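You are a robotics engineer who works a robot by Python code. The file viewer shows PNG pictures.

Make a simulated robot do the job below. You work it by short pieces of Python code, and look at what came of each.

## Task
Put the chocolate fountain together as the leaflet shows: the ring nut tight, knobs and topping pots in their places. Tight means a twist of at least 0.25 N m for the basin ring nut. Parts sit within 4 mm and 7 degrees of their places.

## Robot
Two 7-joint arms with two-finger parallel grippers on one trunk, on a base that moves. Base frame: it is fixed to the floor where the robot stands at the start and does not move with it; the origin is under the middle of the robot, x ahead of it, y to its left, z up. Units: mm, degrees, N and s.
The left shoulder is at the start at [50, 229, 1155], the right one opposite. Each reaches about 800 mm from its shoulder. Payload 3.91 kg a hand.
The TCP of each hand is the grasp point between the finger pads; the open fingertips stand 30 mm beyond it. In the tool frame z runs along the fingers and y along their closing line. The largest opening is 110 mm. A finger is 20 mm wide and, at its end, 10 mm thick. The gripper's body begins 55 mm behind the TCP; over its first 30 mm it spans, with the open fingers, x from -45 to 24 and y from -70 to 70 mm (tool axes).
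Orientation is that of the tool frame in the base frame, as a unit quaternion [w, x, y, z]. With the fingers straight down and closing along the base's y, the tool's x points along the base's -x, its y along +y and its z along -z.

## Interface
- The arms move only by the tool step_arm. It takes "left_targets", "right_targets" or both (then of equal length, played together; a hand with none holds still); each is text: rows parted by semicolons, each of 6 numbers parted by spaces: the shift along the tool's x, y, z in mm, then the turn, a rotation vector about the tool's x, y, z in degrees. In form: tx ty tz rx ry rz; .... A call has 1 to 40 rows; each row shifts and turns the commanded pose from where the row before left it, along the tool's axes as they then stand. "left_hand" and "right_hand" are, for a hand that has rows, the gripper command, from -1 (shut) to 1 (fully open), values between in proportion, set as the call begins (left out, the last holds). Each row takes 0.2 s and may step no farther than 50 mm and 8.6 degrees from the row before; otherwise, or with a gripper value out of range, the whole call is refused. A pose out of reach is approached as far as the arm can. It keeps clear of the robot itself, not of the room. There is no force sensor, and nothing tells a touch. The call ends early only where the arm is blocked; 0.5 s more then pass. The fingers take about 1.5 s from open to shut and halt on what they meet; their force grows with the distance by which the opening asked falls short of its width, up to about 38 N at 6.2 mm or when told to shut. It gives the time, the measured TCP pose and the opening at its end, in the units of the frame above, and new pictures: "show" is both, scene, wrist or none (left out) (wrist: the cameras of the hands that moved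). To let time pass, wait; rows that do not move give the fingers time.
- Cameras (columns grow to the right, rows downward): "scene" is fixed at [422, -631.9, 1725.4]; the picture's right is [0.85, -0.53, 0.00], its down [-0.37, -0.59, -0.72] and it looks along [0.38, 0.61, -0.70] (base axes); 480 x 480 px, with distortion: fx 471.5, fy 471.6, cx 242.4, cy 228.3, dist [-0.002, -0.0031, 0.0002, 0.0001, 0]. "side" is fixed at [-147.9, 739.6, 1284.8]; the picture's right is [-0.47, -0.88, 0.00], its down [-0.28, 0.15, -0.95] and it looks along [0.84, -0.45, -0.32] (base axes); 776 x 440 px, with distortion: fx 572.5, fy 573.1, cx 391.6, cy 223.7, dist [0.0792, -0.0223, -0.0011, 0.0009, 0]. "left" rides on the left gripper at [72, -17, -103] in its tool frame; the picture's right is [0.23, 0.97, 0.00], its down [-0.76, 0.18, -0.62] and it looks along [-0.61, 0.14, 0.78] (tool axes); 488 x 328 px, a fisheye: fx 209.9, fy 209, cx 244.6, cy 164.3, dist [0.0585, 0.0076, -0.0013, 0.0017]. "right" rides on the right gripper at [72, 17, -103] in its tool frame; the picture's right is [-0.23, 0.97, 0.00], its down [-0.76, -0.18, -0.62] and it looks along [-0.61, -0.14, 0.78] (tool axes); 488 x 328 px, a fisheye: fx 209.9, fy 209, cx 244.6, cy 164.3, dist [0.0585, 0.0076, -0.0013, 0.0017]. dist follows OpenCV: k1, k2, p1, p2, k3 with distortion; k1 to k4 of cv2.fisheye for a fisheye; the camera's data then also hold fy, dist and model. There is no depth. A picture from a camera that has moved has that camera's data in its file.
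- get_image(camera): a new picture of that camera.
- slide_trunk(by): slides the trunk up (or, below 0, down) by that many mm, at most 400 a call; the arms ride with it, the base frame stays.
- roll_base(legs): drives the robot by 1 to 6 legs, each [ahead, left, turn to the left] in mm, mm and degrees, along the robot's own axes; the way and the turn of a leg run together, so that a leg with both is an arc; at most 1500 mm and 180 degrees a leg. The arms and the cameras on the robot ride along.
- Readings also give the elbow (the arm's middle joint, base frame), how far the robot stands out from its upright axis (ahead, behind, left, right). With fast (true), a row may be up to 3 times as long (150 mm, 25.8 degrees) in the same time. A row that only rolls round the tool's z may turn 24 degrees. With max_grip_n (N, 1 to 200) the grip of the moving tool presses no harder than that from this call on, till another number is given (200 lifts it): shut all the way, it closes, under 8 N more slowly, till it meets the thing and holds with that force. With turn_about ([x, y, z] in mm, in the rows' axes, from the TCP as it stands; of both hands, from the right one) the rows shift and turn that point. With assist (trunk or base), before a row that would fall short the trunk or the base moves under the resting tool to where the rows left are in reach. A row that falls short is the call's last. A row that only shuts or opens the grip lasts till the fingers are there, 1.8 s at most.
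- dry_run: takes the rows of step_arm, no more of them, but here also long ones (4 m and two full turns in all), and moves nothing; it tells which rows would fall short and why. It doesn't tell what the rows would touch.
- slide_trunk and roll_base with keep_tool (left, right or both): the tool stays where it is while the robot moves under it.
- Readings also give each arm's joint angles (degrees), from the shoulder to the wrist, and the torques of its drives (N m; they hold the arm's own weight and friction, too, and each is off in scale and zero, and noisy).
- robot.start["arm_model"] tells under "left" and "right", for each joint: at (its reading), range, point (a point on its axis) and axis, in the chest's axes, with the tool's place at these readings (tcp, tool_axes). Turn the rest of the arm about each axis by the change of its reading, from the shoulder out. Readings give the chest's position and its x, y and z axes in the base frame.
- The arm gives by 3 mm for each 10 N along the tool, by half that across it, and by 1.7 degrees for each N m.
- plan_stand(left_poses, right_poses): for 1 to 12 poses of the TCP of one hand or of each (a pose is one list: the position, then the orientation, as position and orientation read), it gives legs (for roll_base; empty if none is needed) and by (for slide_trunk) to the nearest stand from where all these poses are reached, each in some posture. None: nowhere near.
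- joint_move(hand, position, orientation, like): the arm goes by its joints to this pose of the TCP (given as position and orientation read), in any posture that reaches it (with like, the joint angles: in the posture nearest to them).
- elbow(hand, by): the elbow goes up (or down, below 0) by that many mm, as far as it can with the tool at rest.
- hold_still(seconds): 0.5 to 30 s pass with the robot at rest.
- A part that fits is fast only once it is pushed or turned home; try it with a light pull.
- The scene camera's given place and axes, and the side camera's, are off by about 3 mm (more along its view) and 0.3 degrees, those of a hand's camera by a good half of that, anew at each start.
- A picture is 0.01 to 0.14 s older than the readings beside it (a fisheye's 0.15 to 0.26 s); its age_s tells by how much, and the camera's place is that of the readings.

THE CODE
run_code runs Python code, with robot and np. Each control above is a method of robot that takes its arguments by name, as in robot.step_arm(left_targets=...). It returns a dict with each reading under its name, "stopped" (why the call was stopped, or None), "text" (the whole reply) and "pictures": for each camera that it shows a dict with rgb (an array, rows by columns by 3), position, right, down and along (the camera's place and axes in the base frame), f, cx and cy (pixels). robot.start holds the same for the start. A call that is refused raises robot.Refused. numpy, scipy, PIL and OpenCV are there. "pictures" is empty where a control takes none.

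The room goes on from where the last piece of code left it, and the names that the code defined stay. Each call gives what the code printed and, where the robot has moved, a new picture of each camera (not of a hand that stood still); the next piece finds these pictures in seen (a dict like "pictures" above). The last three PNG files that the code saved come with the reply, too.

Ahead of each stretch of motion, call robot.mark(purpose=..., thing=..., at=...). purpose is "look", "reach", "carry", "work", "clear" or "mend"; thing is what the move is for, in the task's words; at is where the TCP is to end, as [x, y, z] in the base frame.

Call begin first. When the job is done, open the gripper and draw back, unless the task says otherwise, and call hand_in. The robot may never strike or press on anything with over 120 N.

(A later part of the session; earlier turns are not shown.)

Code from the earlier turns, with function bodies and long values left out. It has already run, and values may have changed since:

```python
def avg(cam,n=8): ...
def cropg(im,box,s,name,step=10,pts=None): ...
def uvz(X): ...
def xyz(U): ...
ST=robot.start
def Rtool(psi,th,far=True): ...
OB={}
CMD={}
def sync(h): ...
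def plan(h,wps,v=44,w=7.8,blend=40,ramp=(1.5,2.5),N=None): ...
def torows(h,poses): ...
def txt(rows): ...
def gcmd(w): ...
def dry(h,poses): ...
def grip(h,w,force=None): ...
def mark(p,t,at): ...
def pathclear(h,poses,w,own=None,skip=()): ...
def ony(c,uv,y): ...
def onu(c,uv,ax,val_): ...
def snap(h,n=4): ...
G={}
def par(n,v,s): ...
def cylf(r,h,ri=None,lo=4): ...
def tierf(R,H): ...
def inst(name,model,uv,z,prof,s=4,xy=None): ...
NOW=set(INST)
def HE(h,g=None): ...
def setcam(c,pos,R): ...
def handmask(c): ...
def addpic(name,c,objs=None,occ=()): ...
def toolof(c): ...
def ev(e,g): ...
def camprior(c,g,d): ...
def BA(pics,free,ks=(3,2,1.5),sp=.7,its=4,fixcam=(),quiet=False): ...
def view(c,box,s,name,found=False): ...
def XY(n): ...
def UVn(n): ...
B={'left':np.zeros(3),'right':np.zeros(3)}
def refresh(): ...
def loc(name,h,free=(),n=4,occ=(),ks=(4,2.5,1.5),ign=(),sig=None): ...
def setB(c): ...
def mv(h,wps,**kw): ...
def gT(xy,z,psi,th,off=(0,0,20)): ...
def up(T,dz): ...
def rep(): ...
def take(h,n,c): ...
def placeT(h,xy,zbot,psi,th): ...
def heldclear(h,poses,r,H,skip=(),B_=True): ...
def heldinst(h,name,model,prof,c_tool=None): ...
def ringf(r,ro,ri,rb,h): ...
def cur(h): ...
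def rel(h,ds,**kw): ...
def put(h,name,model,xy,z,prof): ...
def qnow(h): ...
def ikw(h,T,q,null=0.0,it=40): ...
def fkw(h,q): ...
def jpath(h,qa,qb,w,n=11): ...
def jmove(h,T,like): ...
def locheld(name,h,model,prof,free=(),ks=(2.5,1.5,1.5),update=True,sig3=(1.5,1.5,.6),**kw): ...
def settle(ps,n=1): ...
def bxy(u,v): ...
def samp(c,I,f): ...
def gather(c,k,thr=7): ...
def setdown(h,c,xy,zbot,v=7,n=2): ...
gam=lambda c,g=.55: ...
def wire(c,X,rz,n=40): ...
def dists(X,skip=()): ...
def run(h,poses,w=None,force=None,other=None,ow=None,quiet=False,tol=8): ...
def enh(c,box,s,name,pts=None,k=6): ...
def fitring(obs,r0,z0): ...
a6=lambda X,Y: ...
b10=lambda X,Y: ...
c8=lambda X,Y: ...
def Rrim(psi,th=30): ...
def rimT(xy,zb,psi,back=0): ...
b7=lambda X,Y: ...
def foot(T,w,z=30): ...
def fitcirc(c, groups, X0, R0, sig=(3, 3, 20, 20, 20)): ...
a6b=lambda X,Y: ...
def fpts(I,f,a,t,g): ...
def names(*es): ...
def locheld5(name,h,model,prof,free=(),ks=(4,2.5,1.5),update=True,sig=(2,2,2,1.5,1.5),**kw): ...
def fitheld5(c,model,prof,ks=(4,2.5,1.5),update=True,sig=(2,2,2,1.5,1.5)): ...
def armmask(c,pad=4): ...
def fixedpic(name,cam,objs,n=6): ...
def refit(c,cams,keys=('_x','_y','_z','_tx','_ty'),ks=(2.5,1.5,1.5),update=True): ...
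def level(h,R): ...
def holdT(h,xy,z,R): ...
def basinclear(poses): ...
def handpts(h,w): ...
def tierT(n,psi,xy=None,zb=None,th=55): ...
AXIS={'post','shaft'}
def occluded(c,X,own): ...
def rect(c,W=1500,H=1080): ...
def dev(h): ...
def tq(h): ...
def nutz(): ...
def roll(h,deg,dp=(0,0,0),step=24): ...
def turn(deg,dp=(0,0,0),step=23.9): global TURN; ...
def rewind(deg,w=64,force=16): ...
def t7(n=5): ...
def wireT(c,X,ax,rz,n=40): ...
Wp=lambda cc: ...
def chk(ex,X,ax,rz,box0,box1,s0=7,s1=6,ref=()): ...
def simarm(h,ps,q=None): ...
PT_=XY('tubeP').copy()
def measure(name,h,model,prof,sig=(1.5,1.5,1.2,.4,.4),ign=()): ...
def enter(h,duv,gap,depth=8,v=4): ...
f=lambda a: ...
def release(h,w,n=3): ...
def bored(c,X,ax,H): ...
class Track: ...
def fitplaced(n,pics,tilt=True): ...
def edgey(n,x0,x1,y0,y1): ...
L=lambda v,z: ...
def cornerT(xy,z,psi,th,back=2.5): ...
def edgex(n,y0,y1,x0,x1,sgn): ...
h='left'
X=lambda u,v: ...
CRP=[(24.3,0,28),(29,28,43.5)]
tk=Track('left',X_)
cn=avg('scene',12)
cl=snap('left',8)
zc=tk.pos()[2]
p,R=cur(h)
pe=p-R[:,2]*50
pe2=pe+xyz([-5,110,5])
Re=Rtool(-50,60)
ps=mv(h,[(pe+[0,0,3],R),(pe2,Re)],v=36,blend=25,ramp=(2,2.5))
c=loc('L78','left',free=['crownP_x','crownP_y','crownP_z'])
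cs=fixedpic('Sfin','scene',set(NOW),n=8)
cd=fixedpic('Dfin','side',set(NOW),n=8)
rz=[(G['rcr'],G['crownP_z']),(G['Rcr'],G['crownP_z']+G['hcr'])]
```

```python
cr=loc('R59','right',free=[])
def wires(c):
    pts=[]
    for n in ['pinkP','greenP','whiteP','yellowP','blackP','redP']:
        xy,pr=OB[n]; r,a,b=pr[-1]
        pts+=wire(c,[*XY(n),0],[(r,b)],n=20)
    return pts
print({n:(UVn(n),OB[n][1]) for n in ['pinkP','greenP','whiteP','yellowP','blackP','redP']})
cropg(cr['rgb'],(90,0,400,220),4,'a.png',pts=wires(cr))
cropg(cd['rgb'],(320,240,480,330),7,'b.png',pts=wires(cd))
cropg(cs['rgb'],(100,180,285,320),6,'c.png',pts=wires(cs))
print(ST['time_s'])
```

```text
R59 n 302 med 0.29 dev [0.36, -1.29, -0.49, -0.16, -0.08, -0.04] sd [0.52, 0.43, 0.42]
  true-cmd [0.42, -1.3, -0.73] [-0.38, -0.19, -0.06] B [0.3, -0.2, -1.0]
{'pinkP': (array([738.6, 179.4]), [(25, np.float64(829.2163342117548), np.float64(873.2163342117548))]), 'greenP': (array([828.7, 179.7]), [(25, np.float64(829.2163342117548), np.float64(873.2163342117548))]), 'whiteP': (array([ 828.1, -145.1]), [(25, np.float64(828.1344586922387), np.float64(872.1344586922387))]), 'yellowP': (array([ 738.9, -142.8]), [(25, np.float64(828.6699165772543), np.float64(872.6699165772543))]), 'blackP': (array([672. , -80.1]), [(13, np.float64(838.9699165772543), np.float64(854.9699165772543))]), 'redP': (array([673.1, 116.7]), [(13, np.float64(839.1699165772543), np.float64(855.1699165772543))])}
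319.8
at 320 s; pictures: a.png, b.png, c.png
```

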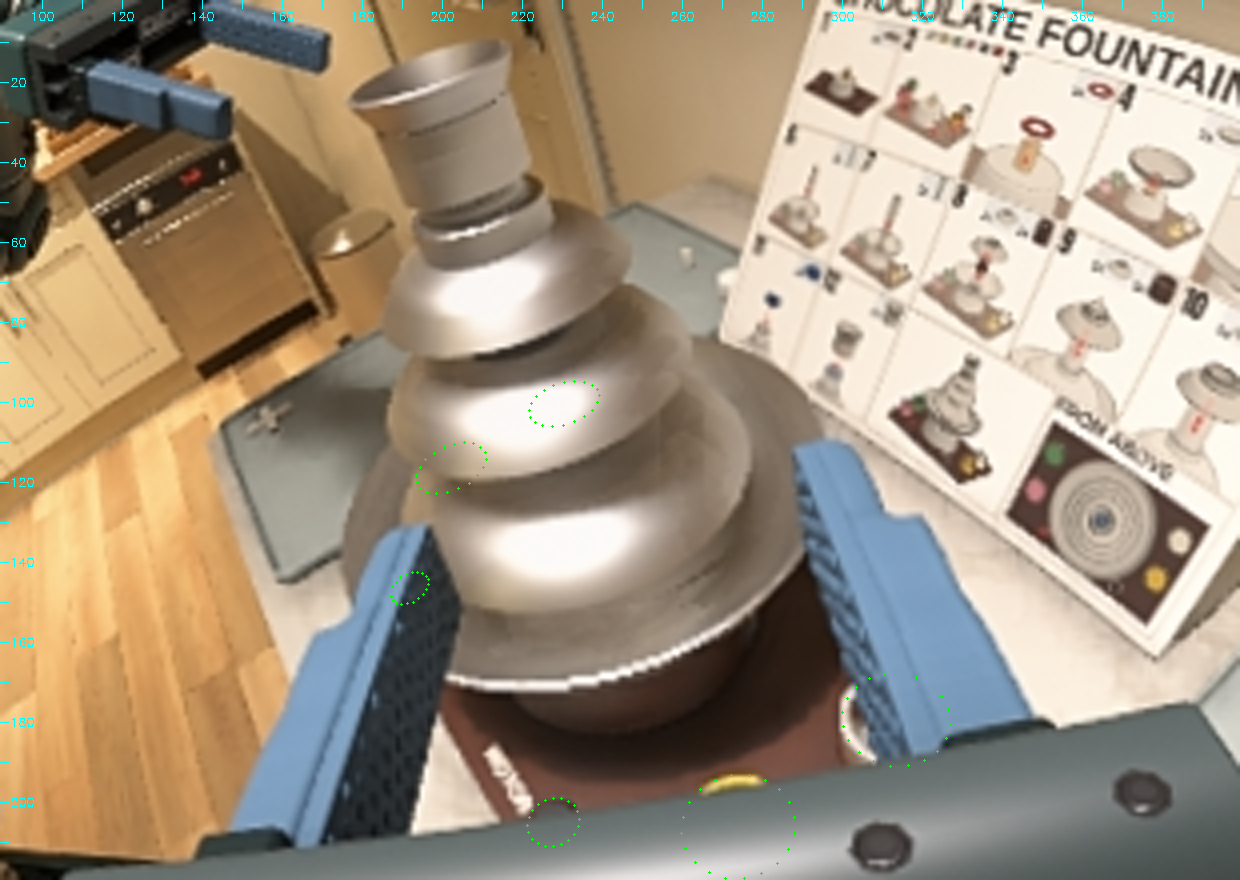

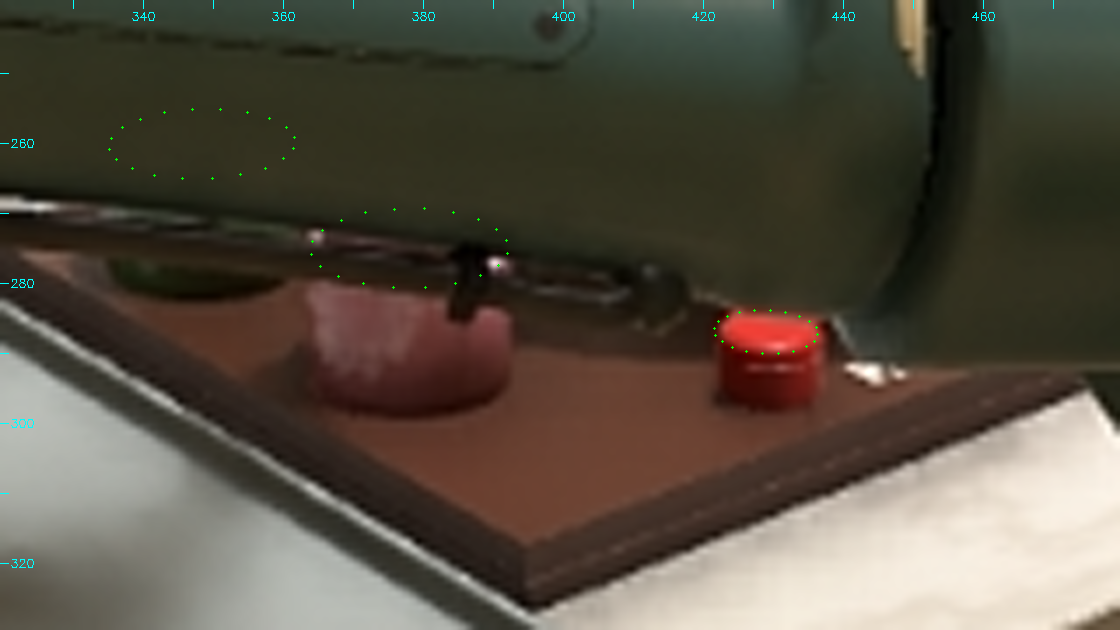

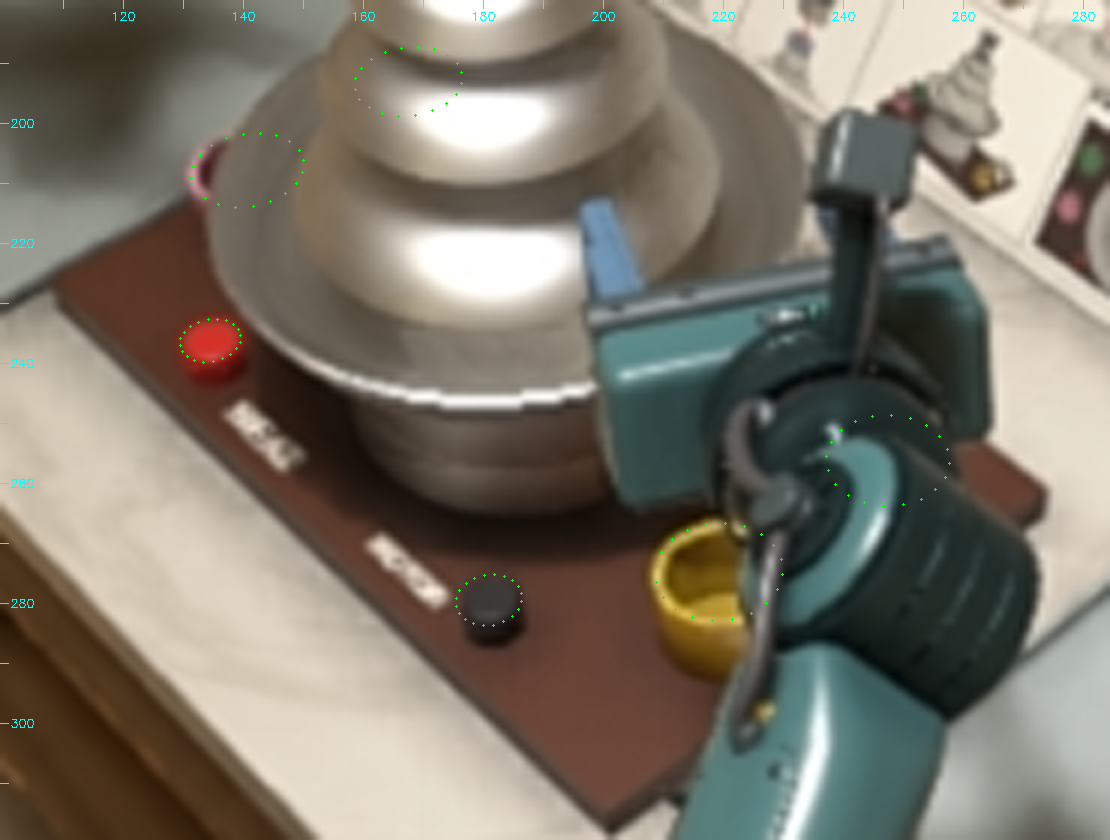

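Request:
hand_in()

```text
Handed in.
```

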